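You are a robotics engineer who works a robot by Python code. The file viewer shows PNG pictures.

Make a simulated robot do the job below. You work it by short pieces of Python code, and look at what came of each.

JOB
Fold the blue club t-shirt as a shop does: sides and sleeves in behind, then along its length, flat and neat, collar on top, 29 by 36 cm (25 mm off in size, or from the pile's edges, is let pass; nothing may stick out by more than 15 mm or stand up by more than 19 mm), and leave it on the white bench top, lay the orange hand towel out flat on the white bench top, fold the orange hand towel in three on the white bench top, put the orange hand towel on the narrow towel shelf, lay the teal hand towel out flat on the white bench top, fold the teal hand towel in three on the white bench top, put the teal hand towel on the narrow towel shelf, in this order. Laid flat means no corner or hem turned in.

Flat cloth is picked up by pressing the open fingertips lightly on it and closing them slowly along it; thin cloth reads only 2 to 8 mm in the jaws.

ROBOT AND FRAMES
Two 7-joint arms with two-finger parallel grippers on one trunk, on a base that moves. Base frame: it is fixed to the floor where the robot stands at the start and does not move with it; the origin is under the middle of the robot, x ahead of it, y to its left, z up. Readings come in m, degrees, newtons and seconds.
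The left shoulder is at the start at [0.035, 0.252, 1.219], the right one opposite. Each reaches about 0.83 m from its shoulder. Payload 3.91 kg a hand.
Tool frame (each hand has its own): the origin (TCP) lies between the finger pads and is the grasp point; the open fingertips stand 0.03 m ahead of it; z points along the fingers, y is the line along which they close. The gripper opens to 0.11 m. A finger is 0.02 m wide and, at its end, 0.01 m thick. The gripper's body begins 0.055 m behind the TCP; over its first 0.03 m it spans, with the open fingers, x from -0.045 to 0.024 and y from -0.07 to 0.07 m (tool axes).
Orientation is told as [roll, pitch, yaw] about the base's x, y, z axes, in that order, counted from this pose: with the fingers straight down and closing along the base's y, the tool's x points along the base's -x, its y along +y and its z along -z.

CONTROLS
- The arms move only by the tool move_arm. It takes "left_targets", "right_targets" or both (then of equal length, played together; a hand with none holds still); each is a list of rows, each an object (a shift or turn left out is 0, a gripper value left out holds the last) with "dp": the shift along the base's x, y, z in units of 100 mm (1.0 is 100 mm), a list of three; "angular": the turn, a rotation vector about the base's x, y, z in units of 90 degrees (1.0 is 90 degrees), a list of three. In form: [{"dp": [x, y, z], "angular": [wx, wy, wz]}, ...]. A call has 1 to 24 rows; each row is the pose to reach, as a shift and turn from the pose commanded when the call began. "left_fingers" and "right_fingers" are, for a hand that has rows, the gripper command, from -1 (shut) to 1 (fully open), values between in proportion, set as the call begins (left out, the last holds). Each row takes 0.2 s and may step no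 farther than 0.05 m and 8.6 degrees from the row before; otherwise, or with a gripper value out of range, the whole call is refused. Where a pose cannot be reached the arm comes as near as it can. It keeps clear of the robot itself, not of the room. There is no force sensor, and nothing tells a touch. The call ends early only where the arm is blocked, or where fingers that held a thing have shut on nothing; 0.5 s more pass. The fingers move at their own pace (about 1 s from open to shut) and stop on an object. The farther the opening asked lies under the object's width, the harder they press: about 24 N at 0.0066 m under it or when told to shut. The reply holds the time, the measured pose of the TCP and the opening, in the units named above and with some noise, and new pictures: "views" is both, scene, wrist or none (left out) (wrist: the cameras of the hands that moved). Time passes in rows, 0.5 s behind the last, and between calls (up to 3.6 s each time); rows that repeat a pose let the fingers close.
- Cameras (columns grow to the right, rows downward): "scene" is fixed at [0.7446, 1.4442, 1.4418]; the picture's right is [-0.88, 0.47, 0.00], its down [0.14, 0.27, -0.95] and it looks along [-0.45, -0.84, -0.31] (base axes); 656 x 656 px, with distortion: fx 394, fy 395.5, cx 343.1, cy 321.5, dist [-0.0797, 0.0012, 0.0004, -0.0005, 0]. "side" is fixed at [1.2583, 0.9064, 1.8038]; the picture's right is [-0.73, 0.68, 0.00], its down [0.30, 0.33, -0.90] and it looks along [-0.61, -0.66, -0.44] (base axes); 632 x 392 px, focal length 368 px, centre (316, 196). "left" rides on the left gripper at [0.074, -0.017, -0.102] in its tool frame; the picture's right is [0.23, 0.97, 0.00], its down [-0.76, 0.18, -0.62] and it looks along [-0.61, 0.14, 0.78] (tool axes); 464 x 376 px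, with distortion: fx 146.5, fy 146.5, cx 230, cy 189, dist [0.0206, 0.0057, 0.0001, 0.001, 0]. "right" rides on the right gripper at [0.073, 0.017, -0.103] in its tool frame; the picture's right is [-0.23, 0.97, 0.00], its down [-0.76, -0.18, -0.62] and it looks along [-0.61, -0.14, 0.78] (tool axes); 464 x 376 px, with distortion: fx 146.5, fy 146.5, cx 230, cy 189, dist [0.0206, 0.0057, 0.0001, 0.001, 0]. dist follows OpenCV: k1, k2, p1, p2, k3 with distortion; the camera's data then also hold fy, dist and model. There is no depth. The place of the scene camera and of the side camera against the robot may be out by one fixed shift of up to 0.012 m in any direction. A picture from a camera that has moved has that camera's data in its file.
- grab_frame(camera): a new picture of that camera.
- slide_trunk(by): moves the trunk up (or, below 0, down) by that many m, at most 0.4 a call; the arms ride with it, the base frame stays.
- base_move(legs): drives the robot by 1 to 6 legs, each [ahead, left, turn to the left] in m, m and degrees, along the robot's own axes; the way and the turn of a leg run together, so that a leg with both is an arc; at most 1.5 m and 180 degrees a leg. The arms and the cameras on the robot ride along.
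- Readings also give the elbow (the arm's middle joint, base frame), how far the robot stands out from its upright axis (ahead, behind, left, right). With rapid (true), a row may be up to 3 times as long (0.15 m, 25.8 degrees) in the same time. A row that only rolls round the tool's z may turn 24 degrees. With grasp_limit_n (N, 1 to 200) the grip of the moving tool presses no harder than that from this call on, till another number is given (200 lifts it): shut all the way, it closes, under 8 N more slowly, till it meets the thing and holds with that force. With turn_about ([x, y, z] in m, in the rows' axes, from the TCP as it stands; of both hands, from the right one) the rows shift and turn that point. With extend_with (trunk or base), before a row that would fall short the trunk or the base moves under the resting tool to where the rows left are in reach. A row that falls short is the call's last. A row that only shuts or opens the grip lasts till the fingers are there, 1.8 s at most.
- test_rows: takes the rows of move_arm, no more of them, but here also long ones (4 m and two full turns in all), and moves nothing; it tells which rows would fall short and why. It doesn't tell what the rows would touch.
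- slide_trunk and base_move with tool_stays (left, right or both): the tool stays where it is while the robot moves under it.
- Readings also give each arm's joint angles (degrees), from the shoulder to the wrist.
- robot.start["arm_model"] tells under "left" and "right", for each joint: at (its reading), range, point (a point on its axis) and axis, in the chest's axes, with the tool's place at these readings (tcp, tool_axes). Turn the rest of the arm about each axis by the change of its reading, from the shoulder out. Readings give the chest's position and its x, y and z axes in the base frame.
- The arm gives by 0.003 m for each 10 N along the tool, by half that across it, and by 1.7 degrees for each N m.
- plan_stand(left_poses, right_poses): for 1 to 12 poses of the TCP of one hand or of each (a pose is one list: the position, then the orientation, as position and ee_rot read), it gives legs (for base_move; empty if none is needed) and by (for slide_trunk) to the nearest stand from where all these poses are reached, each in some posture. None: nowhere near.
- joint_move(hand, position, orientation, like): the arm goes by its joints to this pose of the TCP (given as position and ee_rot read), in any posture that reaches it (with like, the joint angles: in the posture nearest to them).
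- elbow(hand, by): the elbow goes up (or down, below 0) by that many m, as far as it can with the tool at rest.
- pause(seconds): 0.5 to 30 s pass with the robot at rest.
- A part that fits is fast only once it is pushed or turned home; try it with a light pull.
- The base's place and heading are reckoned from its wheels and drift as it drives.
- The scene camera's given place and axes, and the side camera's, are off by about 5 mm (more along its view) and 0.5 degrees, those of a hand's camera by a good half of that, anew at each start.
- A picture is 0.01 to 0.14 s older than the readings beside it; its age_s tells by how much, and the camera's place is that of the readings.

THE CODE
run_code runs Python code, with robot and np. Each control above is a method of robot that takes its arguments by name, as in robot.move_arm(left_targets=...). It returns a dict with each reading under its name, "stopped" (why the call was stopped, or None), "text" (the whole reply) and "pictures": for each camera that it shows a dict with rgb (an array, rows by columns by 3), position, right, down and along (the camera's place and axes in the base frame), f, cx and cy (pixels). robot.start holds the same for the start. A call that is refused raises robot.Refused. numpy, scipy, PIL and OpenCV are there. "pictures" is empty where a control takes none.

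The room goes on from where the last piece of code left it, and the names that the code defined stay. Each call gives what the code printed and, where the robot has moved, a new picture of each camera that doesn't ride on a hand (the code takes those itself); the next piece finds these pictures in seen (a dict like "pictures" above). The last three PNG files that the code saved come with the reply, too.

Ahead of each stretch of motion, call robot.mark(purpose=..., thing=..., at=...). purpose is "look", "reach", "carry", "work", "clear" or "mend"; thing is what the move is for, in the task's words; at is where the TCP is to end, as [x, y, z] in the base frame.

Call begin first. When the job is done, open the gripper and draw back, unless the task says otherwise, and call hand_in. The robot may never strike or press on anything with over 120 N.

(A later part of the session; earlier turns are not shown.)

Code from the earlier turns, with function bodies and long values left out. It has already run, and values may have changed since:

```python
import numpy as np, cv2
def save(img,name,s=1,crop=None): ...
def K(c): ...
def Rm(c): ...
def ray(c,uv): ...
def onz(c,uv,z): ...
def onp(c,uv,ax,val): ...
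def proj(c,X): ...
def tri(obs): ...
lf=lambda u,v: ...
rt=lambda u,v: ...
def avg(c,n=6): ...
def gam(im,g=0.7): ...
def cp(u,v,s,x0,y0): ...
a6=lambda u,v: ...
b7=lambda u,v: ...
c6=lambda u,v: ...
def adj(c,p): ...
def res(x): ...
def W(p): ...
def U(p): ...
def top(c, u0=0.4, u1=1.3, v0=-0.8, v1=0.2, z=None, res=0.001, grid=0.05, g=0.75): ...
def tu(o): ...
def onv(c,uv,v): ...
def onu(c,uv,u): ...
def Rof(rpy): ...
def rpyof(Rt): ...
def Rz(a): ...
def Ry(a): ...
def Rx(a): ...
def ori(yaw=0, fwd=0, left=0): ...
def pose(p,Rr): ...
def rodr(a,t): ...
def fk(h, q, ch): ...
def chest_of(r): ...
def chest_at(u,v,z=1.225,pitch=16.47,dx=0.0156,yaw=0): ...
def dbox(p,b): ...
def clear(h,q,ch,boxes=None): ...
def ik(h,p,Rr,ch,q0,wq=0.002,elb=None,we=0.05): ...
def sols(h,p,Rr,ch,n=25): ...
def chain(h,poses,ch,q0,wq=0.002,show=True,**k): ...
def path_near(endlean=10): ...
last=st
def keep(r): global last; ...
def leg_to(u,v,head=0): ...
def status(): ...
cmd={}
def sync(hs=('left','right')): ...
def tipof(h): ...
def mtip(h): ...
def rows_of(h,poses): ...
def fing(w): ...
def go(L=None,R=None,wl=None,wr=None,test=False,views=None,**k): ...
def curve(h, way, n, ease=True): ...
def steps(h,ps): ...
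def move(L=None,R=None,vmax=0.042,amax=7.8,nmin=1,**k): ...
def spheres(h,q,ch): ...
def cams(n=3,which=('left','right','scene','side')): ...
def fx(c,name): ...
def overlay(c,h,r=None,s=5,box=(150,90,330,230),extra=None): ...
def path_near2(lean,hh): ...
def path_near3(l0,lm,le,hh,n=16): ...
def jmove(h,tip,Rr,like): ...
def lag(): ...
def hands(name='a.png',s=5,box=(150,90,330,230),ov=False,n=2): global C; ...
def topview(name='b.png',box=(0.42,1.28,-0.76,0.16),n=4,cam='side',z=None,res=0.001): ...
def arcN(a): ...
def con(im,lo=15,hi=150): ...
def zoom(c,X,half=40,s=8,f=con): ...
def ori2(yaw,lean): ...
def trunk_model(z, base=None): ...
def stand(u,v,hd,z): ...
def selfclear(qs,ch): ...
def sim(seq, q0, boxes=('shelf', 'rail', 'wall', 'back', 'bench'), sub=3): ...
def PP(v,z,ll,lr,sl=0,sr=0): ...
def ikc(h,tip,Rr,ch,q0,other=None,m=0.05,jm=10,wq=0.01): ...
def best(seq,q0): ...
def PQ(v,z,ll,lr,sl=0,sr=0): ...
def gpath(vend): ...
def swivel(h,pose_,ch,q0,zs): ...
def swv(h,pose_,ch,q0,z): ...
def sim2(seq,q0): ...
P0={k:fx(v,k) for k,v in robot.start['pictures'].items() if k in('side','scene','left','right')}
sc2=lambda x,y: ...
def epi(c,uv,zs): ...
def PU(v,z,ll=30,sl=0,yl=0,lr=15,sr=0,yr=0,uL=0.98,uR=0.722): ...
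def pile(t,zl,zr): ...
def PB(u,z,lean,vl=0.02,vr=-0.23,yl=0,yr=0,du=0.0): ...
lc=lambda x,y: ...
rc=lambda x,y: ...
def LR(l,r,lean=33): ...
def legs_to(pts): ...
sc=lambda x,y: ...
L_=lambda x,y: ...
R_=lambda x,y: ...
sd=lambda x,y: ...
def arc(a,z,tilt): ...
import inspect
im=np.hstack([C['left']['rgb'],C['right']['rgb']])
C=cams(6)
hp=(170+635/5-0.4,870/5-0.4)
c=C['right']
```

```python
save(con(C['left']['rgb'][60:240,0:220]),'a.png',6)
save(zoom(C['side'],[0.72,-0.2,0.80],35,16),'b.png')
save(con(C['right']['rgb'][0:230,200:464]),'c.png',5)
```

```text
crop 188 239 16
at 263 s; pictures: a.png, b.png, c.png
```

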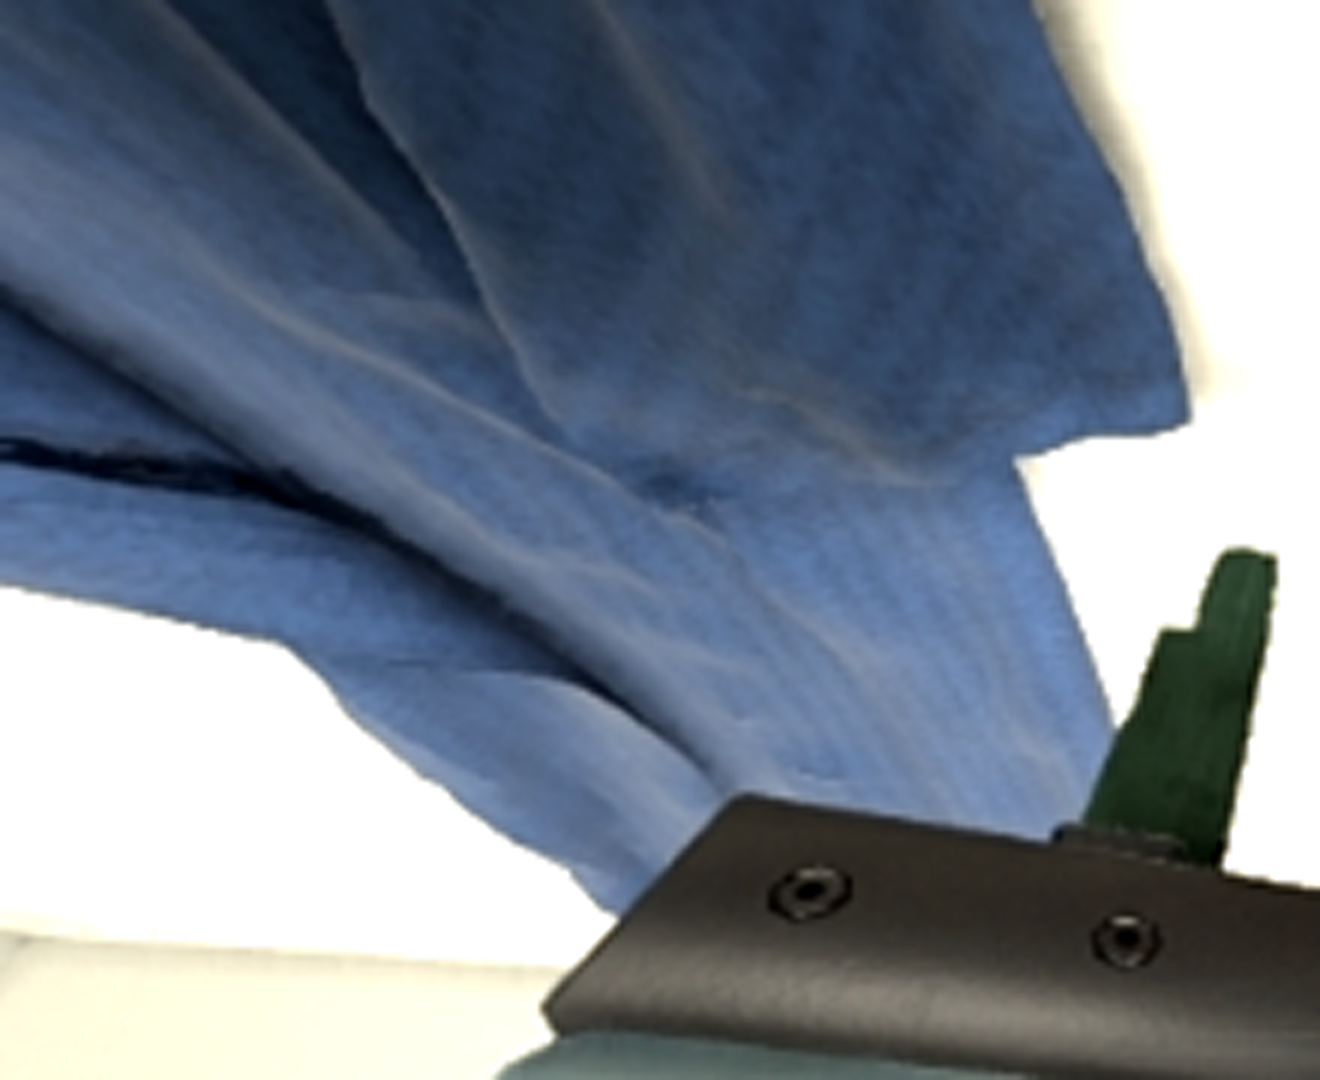

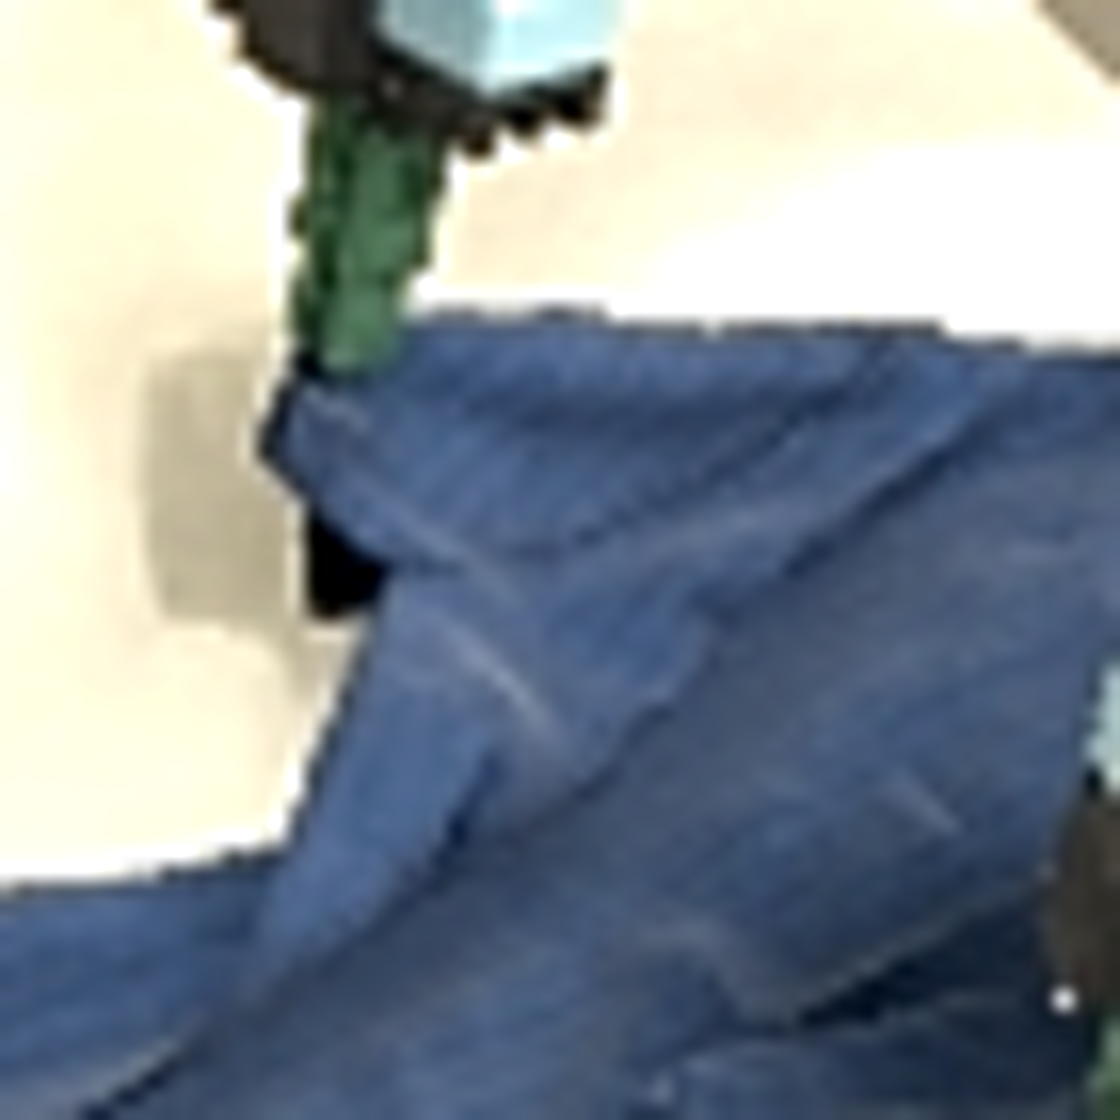

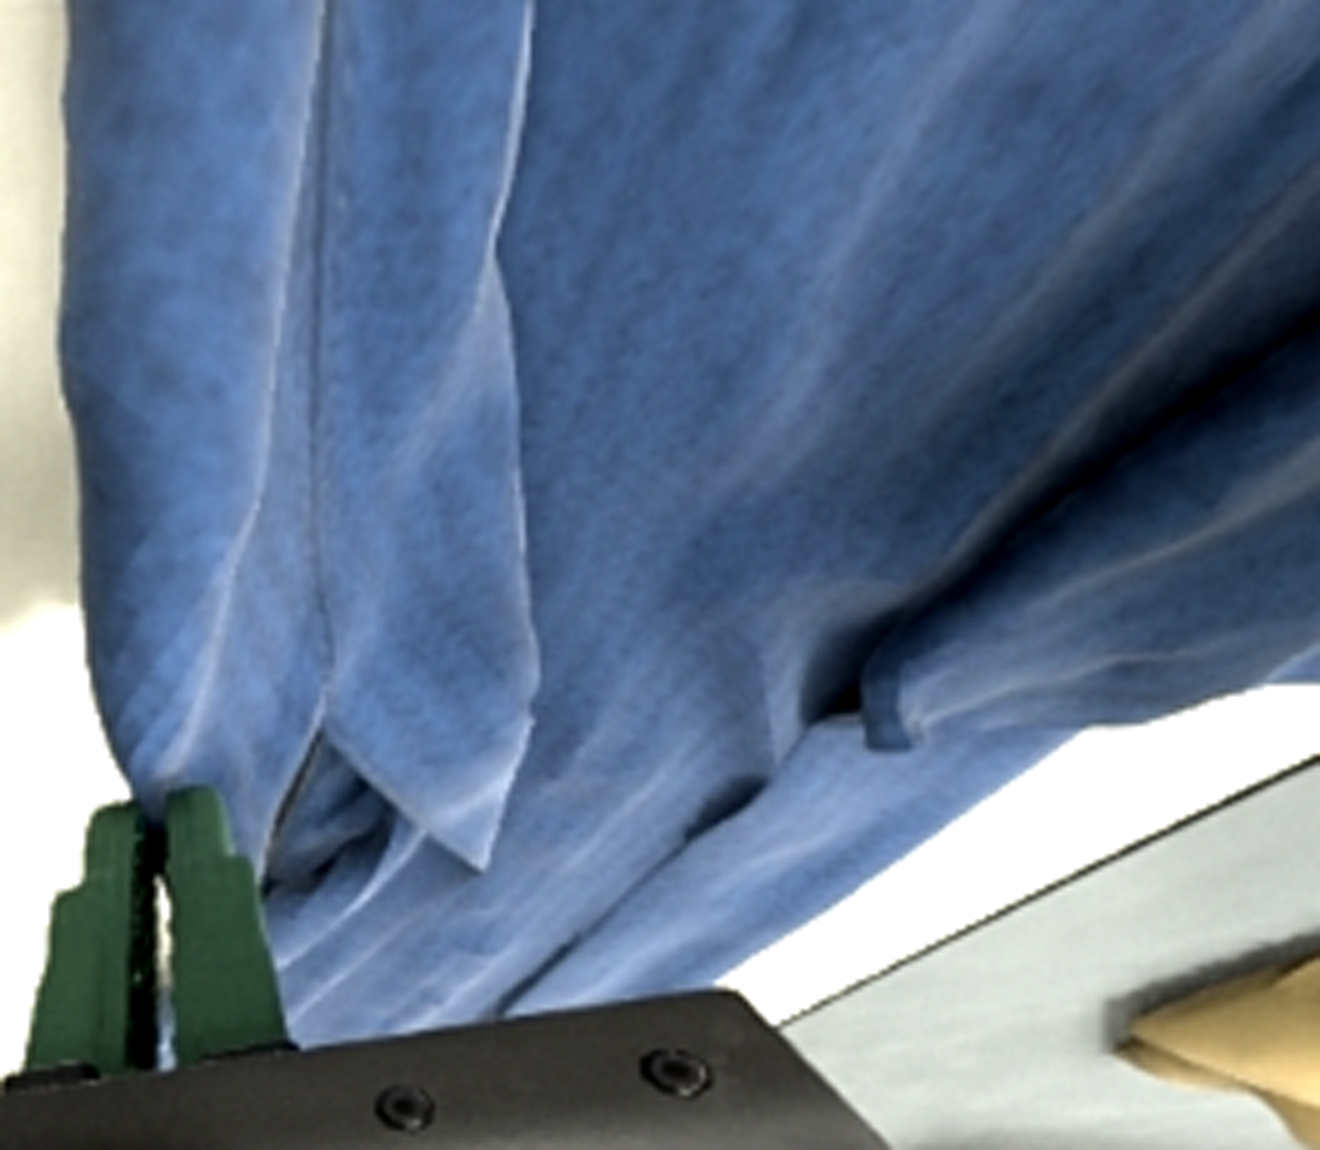

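```python
Rr=tipof('right')[1]
wp=[(np.array([0.752,-0.295,0.815]),Rr),(np.array([0.748,-0.285,0.79]),Rr)]
pl=move(R=wp,plan=True,vmax=0.025)
q0=np.array(last['right']['joints']) if 'right' in last and isinstance(last['right'],dict) and 'joints' in last['right'] else None
print(type(last), list(last.keys()))
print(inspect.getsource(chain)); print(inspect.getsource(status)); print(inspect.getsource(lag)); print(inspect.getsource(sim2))
```

```text
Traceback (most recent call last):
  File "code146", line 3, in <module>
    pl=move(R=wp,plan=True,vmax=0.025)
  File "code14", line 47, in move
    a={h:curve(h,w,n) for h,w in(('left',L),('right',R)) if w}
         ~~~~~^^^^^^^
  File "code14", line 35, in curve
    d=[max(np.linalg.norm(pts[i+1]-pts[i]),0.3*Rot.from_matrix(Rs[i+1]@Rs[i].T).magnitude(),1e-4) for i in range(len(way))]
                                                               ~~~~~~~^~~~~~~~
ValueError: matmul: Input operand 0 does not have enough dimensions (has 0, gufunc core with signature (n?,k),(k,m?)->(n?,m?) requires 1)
at 263 s; pictures: none, as the robot has not moved
```

```python
def chk(pl,show=True):
    ch=chest_of(last); q={h:np.array(last[h+'_joint angles'],float) for h in('left','right')}
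    n=max(len(v) for v in pl.values()); worst={}; mx={h:np.zeros(7) for h in q}; err=0
    for i in range(n):
        for h in pl:
            tip,Rr=pl[h][i]; q[h],e,ea,el=ik(h,np.array(tip)-0.03*Rr[:,2],Rr,ch,q[h],0.002); err=max(err,e)
            mx[h]=np.maximum(mx[h],np.abs(q[h]))
            for k,v in clear(h,q[h],ch,('shelf','rail','wall','back')).items(): worst[h[0]+k]=min(worst.get(h[0]+k,9),v)
        for k,v in selfclear(q,ch).items(): worst[k]=min(worst.get(k,9),v)
    ok=err<0.002 and all(mx[h][5]<=110.5 and mx[h][3]<=141.5 for h in pl) and all(v>=0.02 for v in worst.values())
    if show: print('rows',n,'ok',ok,'err',round(err,4),{h:(mx[h].round().astype(int).tolist(),q[h].round().astype(int).tolist()) for h in pl},{k:v for k,v in worst.items() if v<0.05})
    return ok
def mv(L=None,R=None,force=False,**k):
    kk={a:k[a] for a in('vmax','amax','nmin') if a in k}
    pl=move(L,R,plan=True,**kk)
    if chk(pl) or force: return move(L,R,**k)
    print('NOT RUN')
def mk(p,t,at): robot.mark(purpose=p,thing=t,at=[float(x) for x in W(at)])
Rr=cmd['right'][1]
mk('mend','blue club t-shirt',[0.748,-0.285,0.82])
mv(R=[([0.752,-0.292,0.815],Rr),([0.748,-0.28,0.79],Rr)],vmax=0.025)
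lag()
C=cams(3)
save(gam(np.hstack([C['left']['rgb'],C['right']['rgb']])),'a.png',2)
topview('b.png',box=(0.42,1.25,-0.45,0.2))
save(zoom(C['side'],[0.72,-0.2,0.78],45,11),'c.png')
```

```text
rows 4 ok True err 0.0 {'right': ([88, 38, 54, 91, 54, 90, 16], [83, 37, -54, 90, 51, -85, 16])} {}
l cmd [0.725 0.15  0.83 ] meas [0.7248 0.1501 0.8301] w 0.0400 | r cmd [ 0.748 -0.28   0.79 ] meas [ 0.7482 -0.2791  0.79  ] w 0.0048
crop 179 233 11
at 264 s; pictures: scene, side, a.png, b.png, c.png
```

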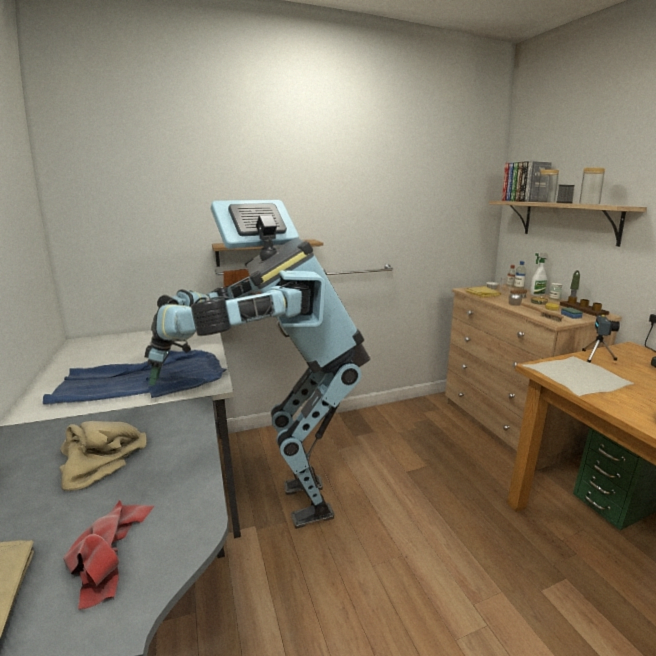

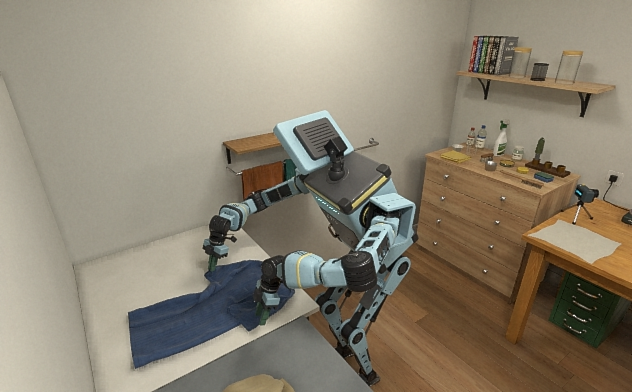

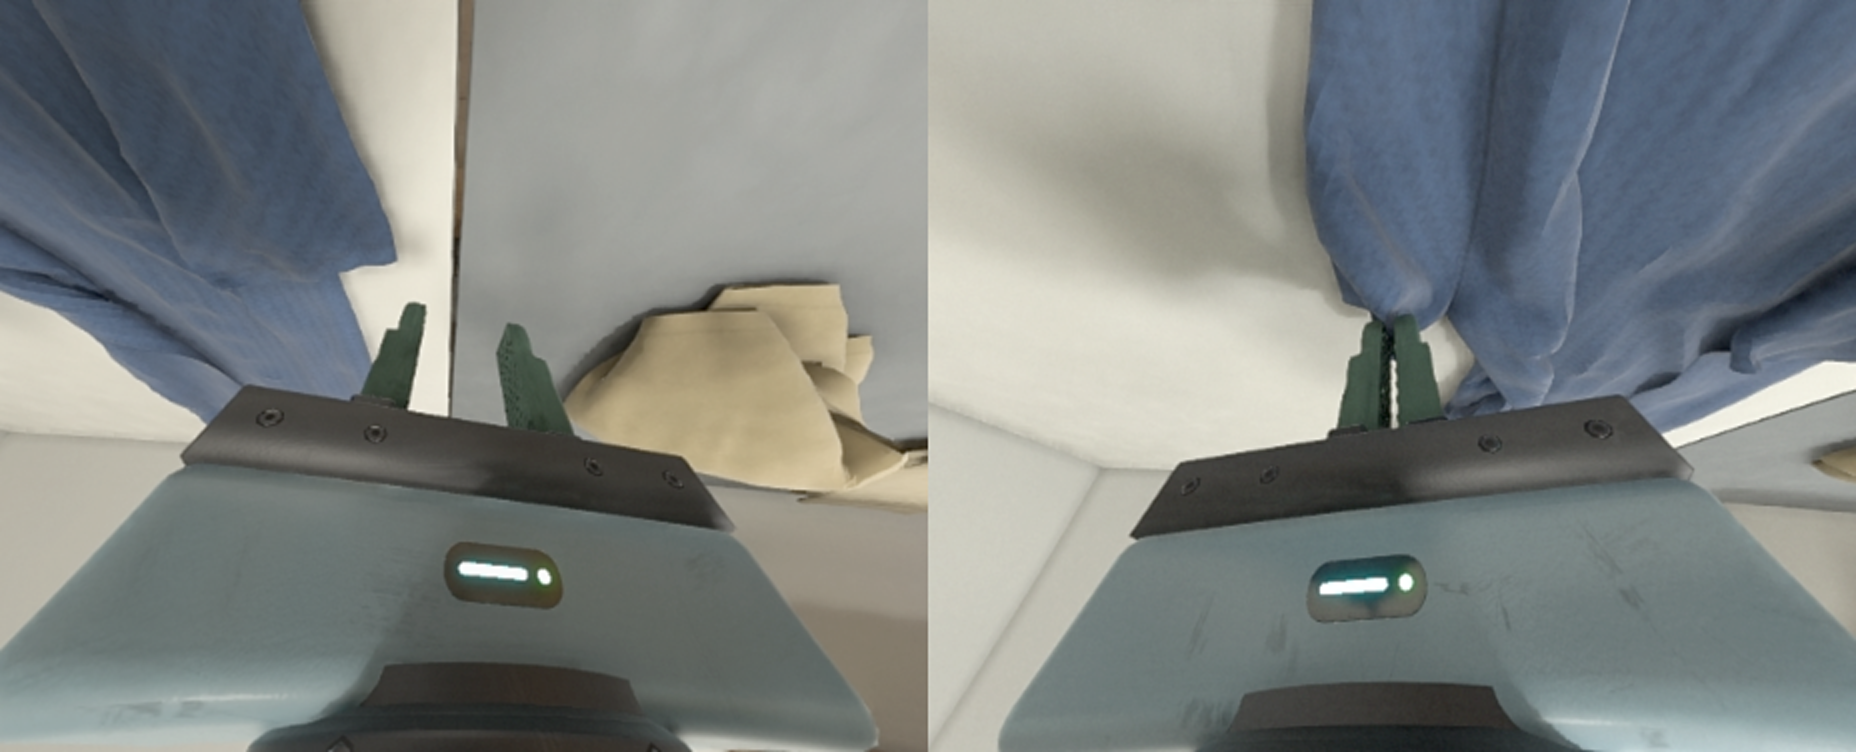

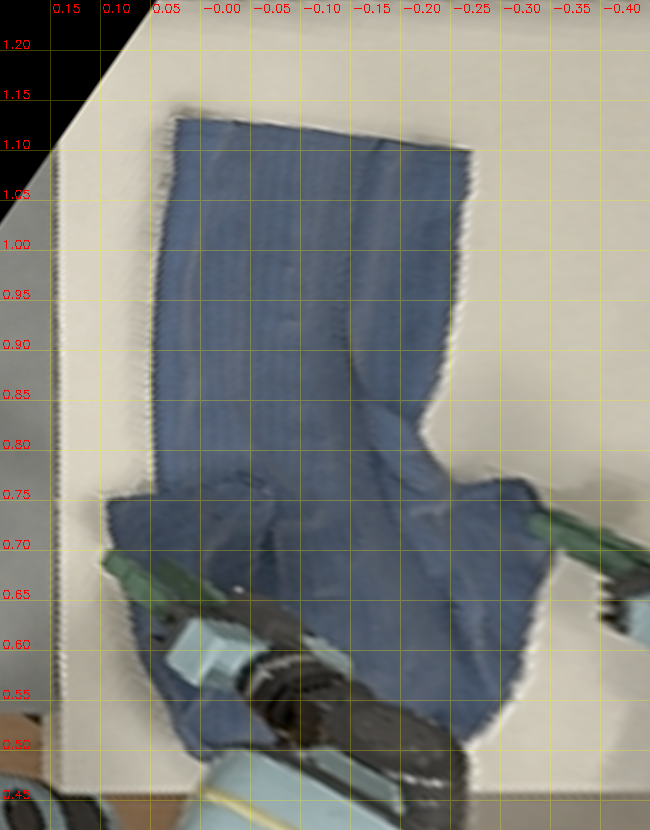

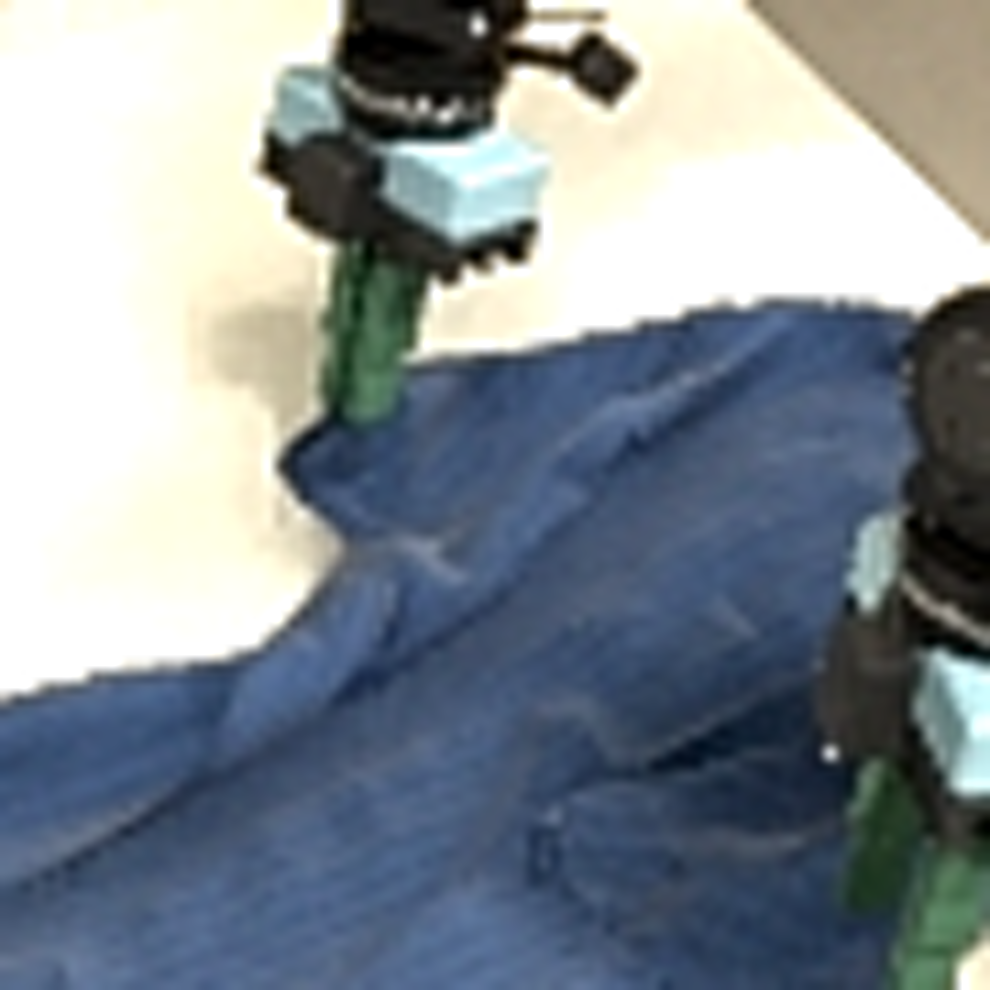

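```python
C=cams(8)
save(con(C['right']['rgb'][40:230,170:380]),'a.png',6)
save(top(C['right'],0.55,0.95,-0.40,0.0,z=0.755,res=0.0004),'b.png')
save(zoom(C['scene'],[0.74,-0.2,0.78],40,14),'c.png')
```

```text
crop 118 318 14
at 264 s; pictures: a.png, b.png, c.png
```

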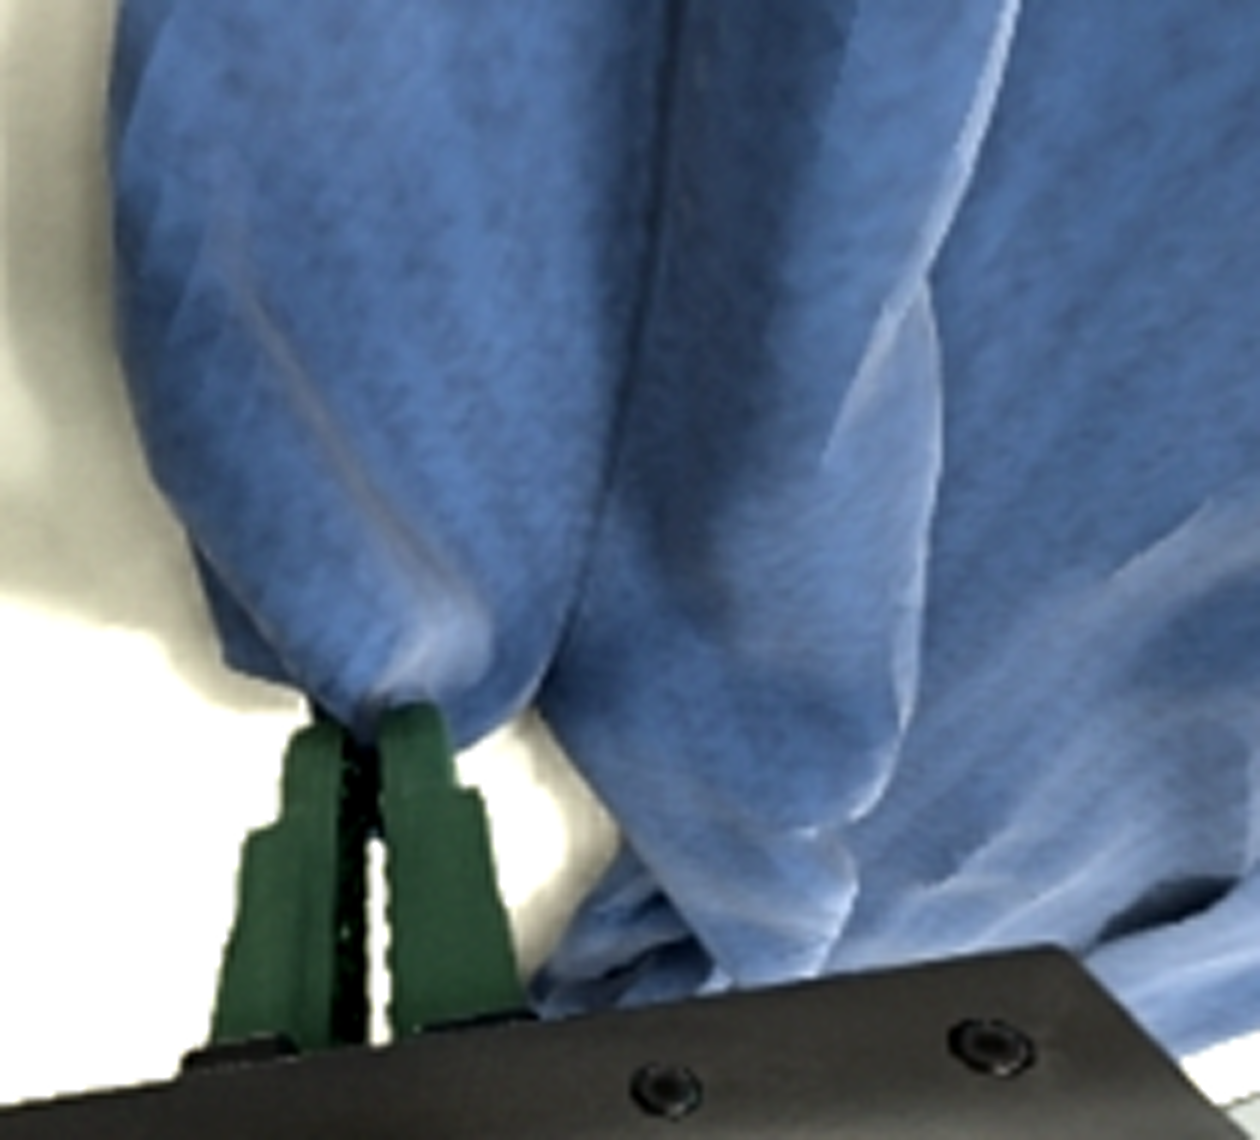

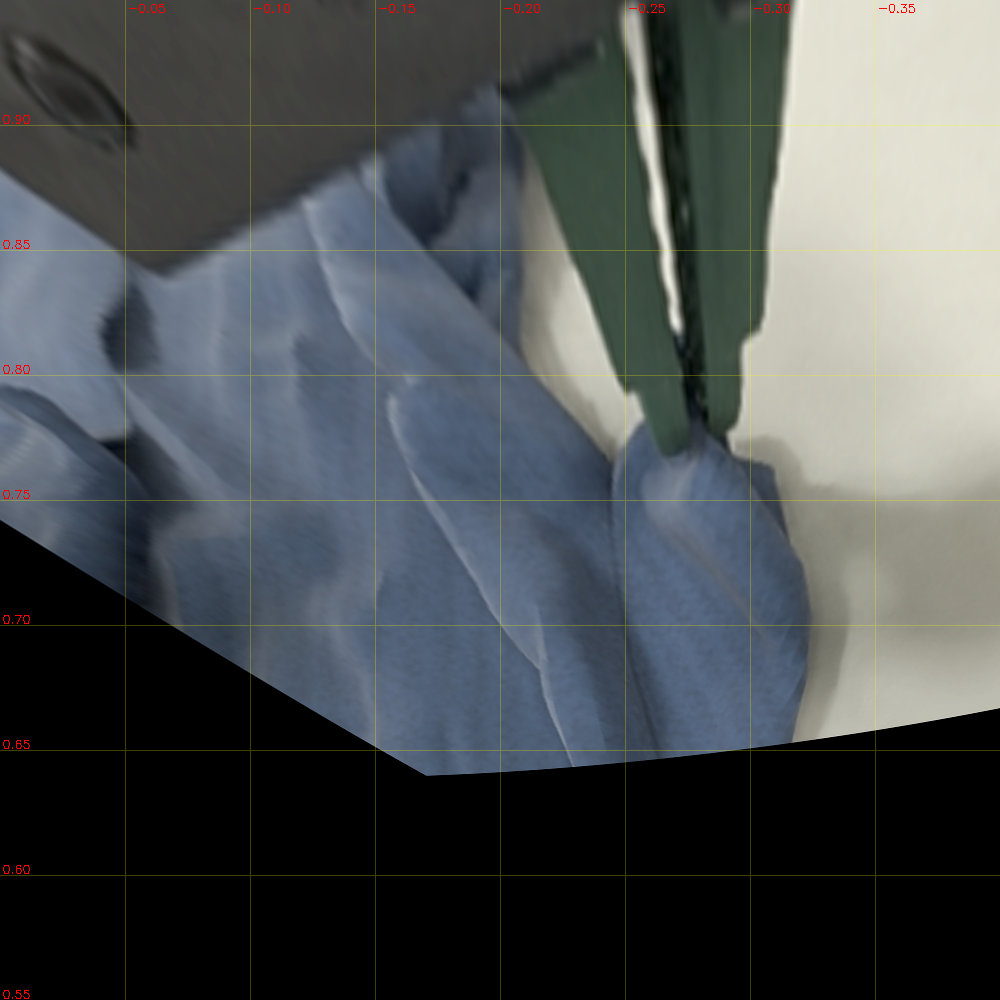

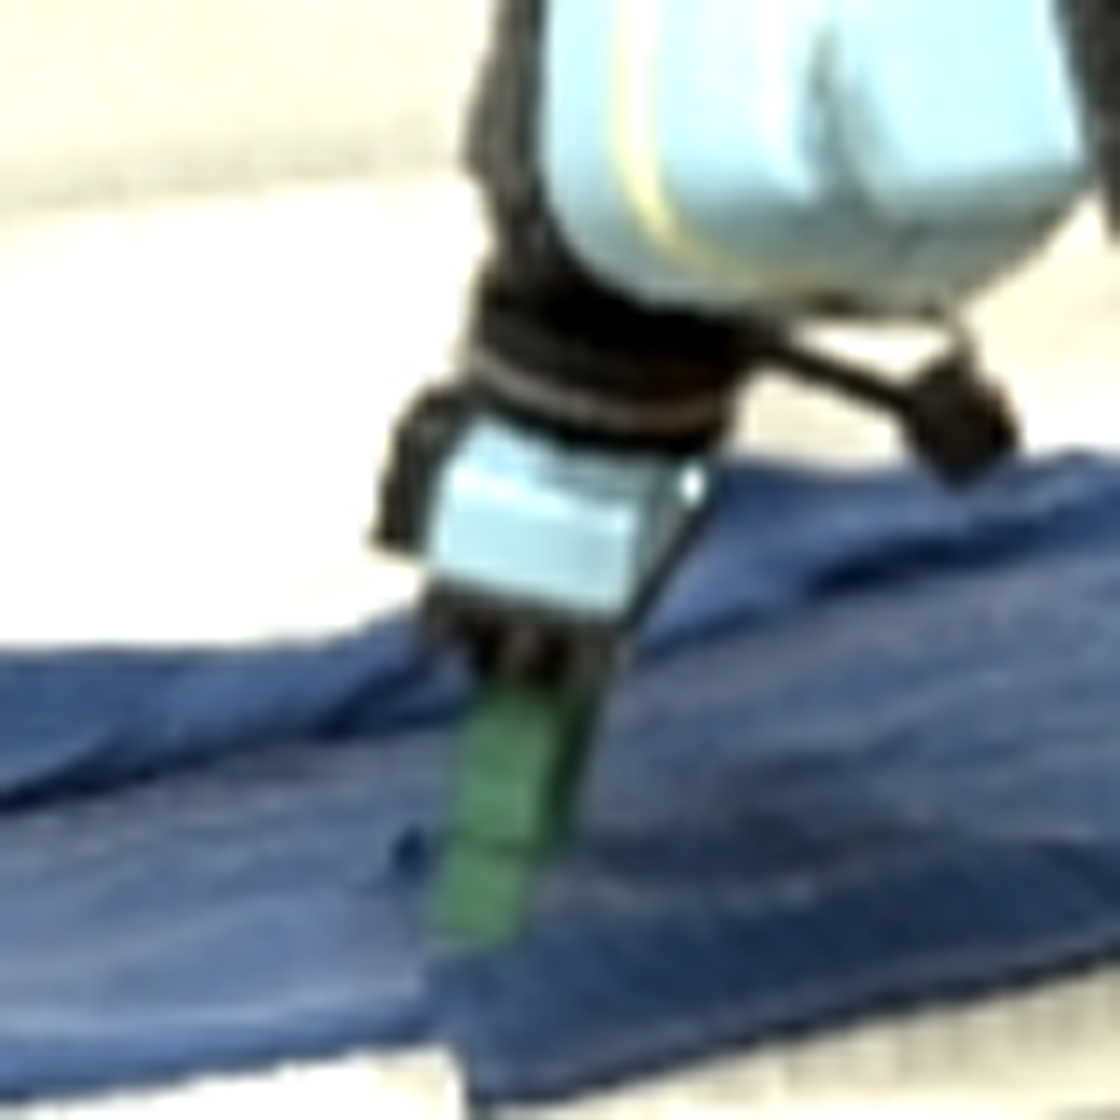

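```python
Rr=cmd['right'][1]
R2=Rz(10)@ori(0,18,-12)
mk('mend','blue club t-shirt',[0.74,-0.37,0.85])
mv(R=[([0.745,-0.315,0.825],Rr),([0.735,-0.372,0.825],R2)],vmax=0.025)
lag()
def look(h='right',X=[0.72,-0.25,0.77],box=(0.42,1.25,-0.55,0.2),half=50):
    global C
    C=cams(4)
    save(gam(np.hstack([C['left']['rgb'][:260],C['right']['rgb'][:260]])),'a.png',2)
    save(top(fx(C['side'],'side') if False else C['side'],*box),'b.png')
    save(zoom(C['side'],X,half,int(1000/(2*half))),'c.png')
look()
```

```text
rows 5 ok True err 0.0 {'right': ([85, 46, 54, 94, 55, 89, 21], [84, 46, -53, 94, 49, -89, 21])} {'rrail': 0.047}
l cmd [0.725 0.15  0.83 ] meas [0.7249 0.1501 0.83  ] w 0.0400 | r cmd [ 0.735 -0.372  0.825] meas [ 0.7346 -0.3712  0.8248] w 0.0048
crop 169 223 10
at 266 s; pictures: scene, side, a.png, b.png, c.png
```

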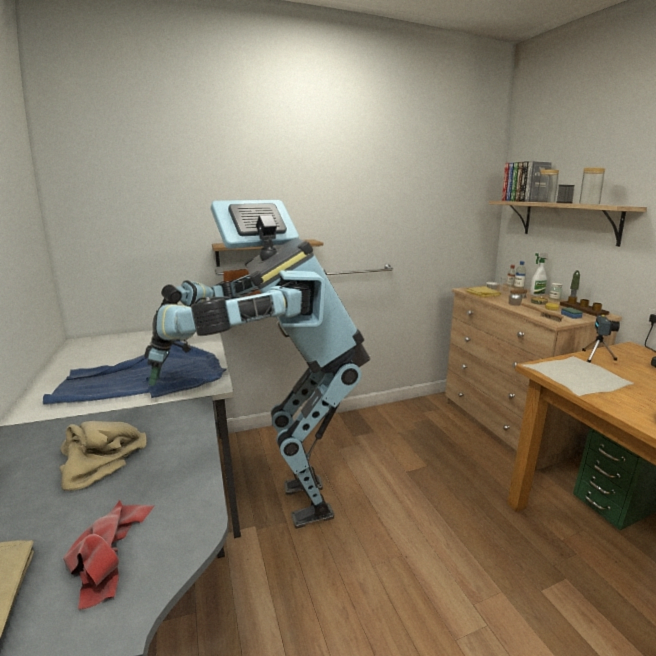

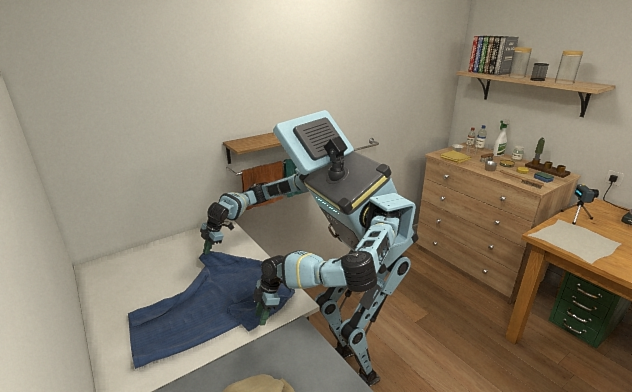

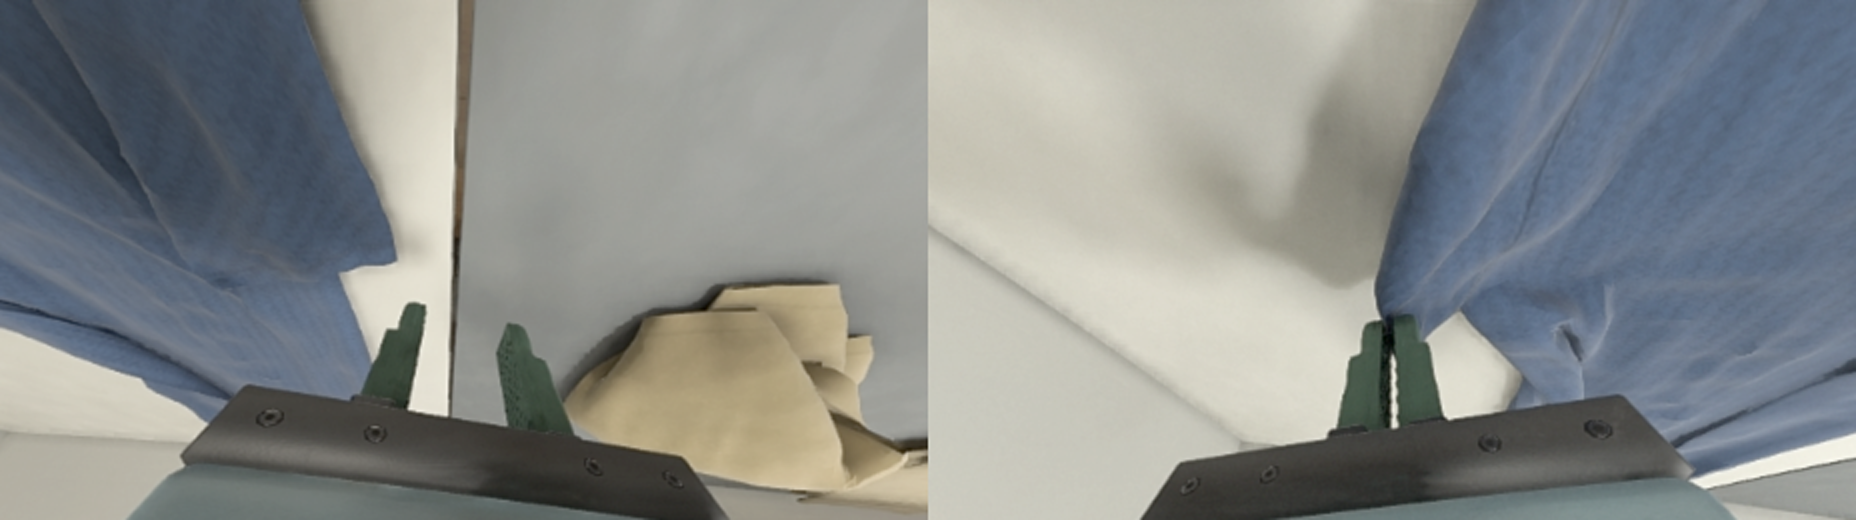

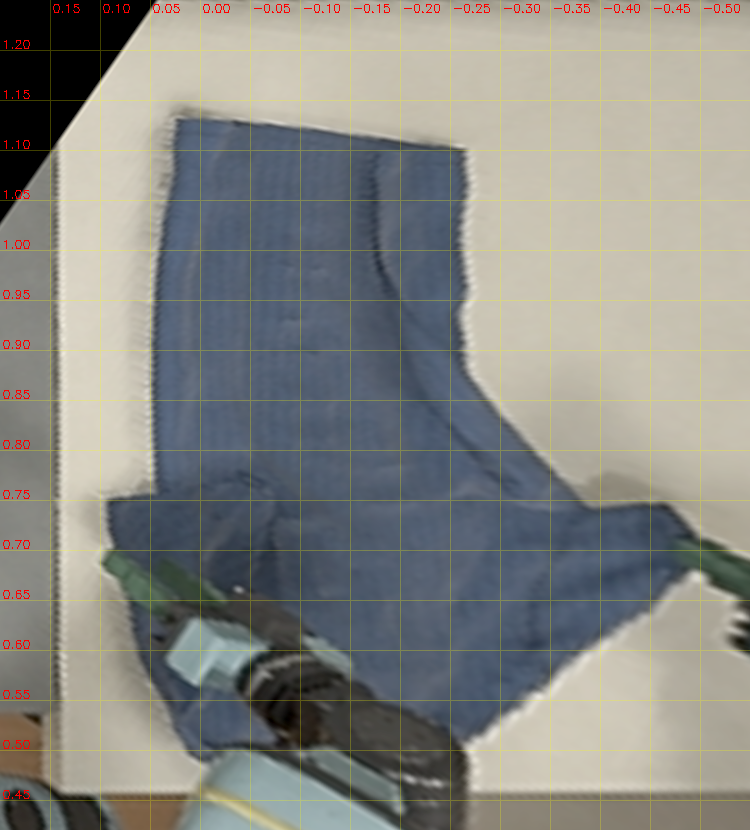

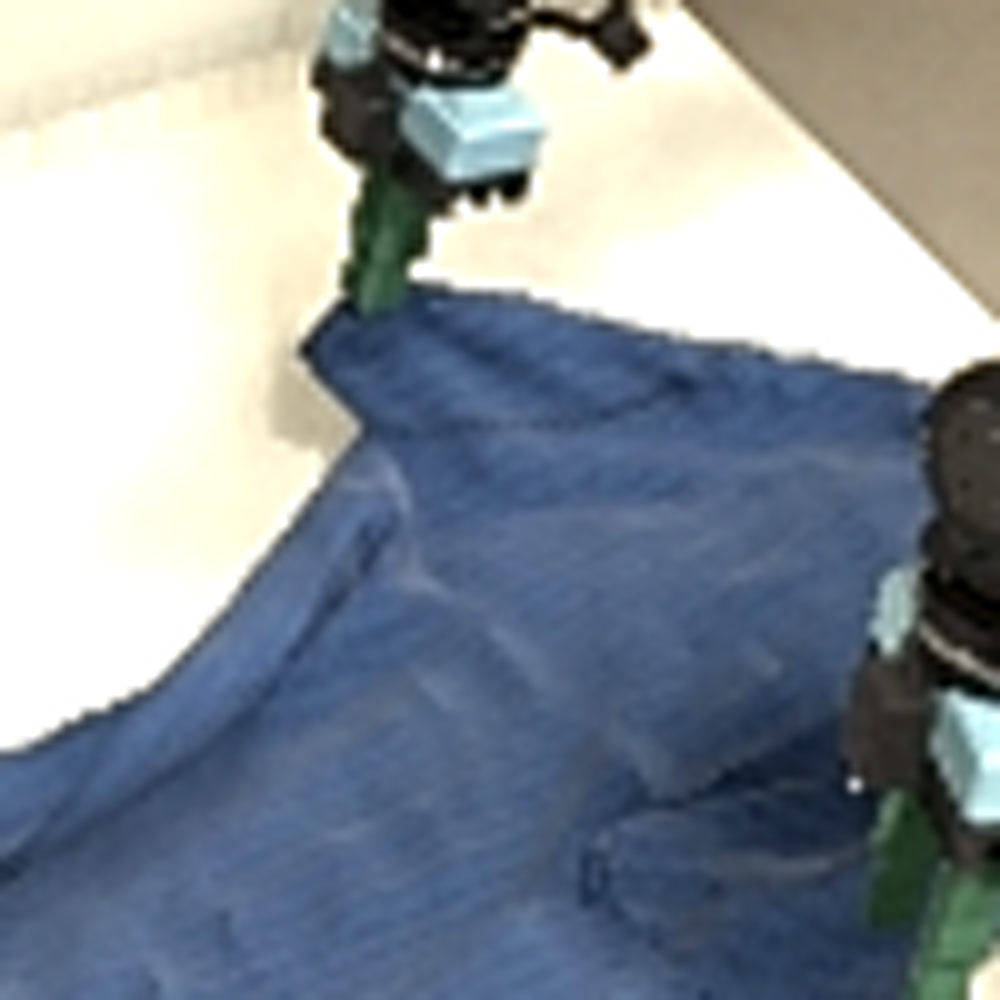

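```python
mk('mend','blue club t-shirt',[0.735,-0.36,0.81])
mv(R=[([0.735,-0.382,0.812],R2),([0.735,-0.358,0.785],R2)],vmax=0.02)
go(R=[([0.735,-0.358,0.787],R2),([0.73,-0.362,0.805],R2),([0.715,-0.375,0.83],R2)],wr=0.04)
lag(); look(X=[0.70,-0.33,0.76])
```

```text
rows 4 ok True err 0.0 {'right': ([83, 46, 54, 94, 49, 88, 23], [81, 44, -54, 93, 45, -86, 23])} {'rrail': 0.045}
l cmd [0.725 0.15  0.83 ] meas [0.7248 0.1499 0.83  ] w 0.0400 | r cmd [ 0.715 -0.375  0.83 ] meas [ 0.7139 -0.3749  0.8301] w 0.0400
crop 167 215 10
at 268 s; pictures: scene, side, a.png, b.png, c.png
```

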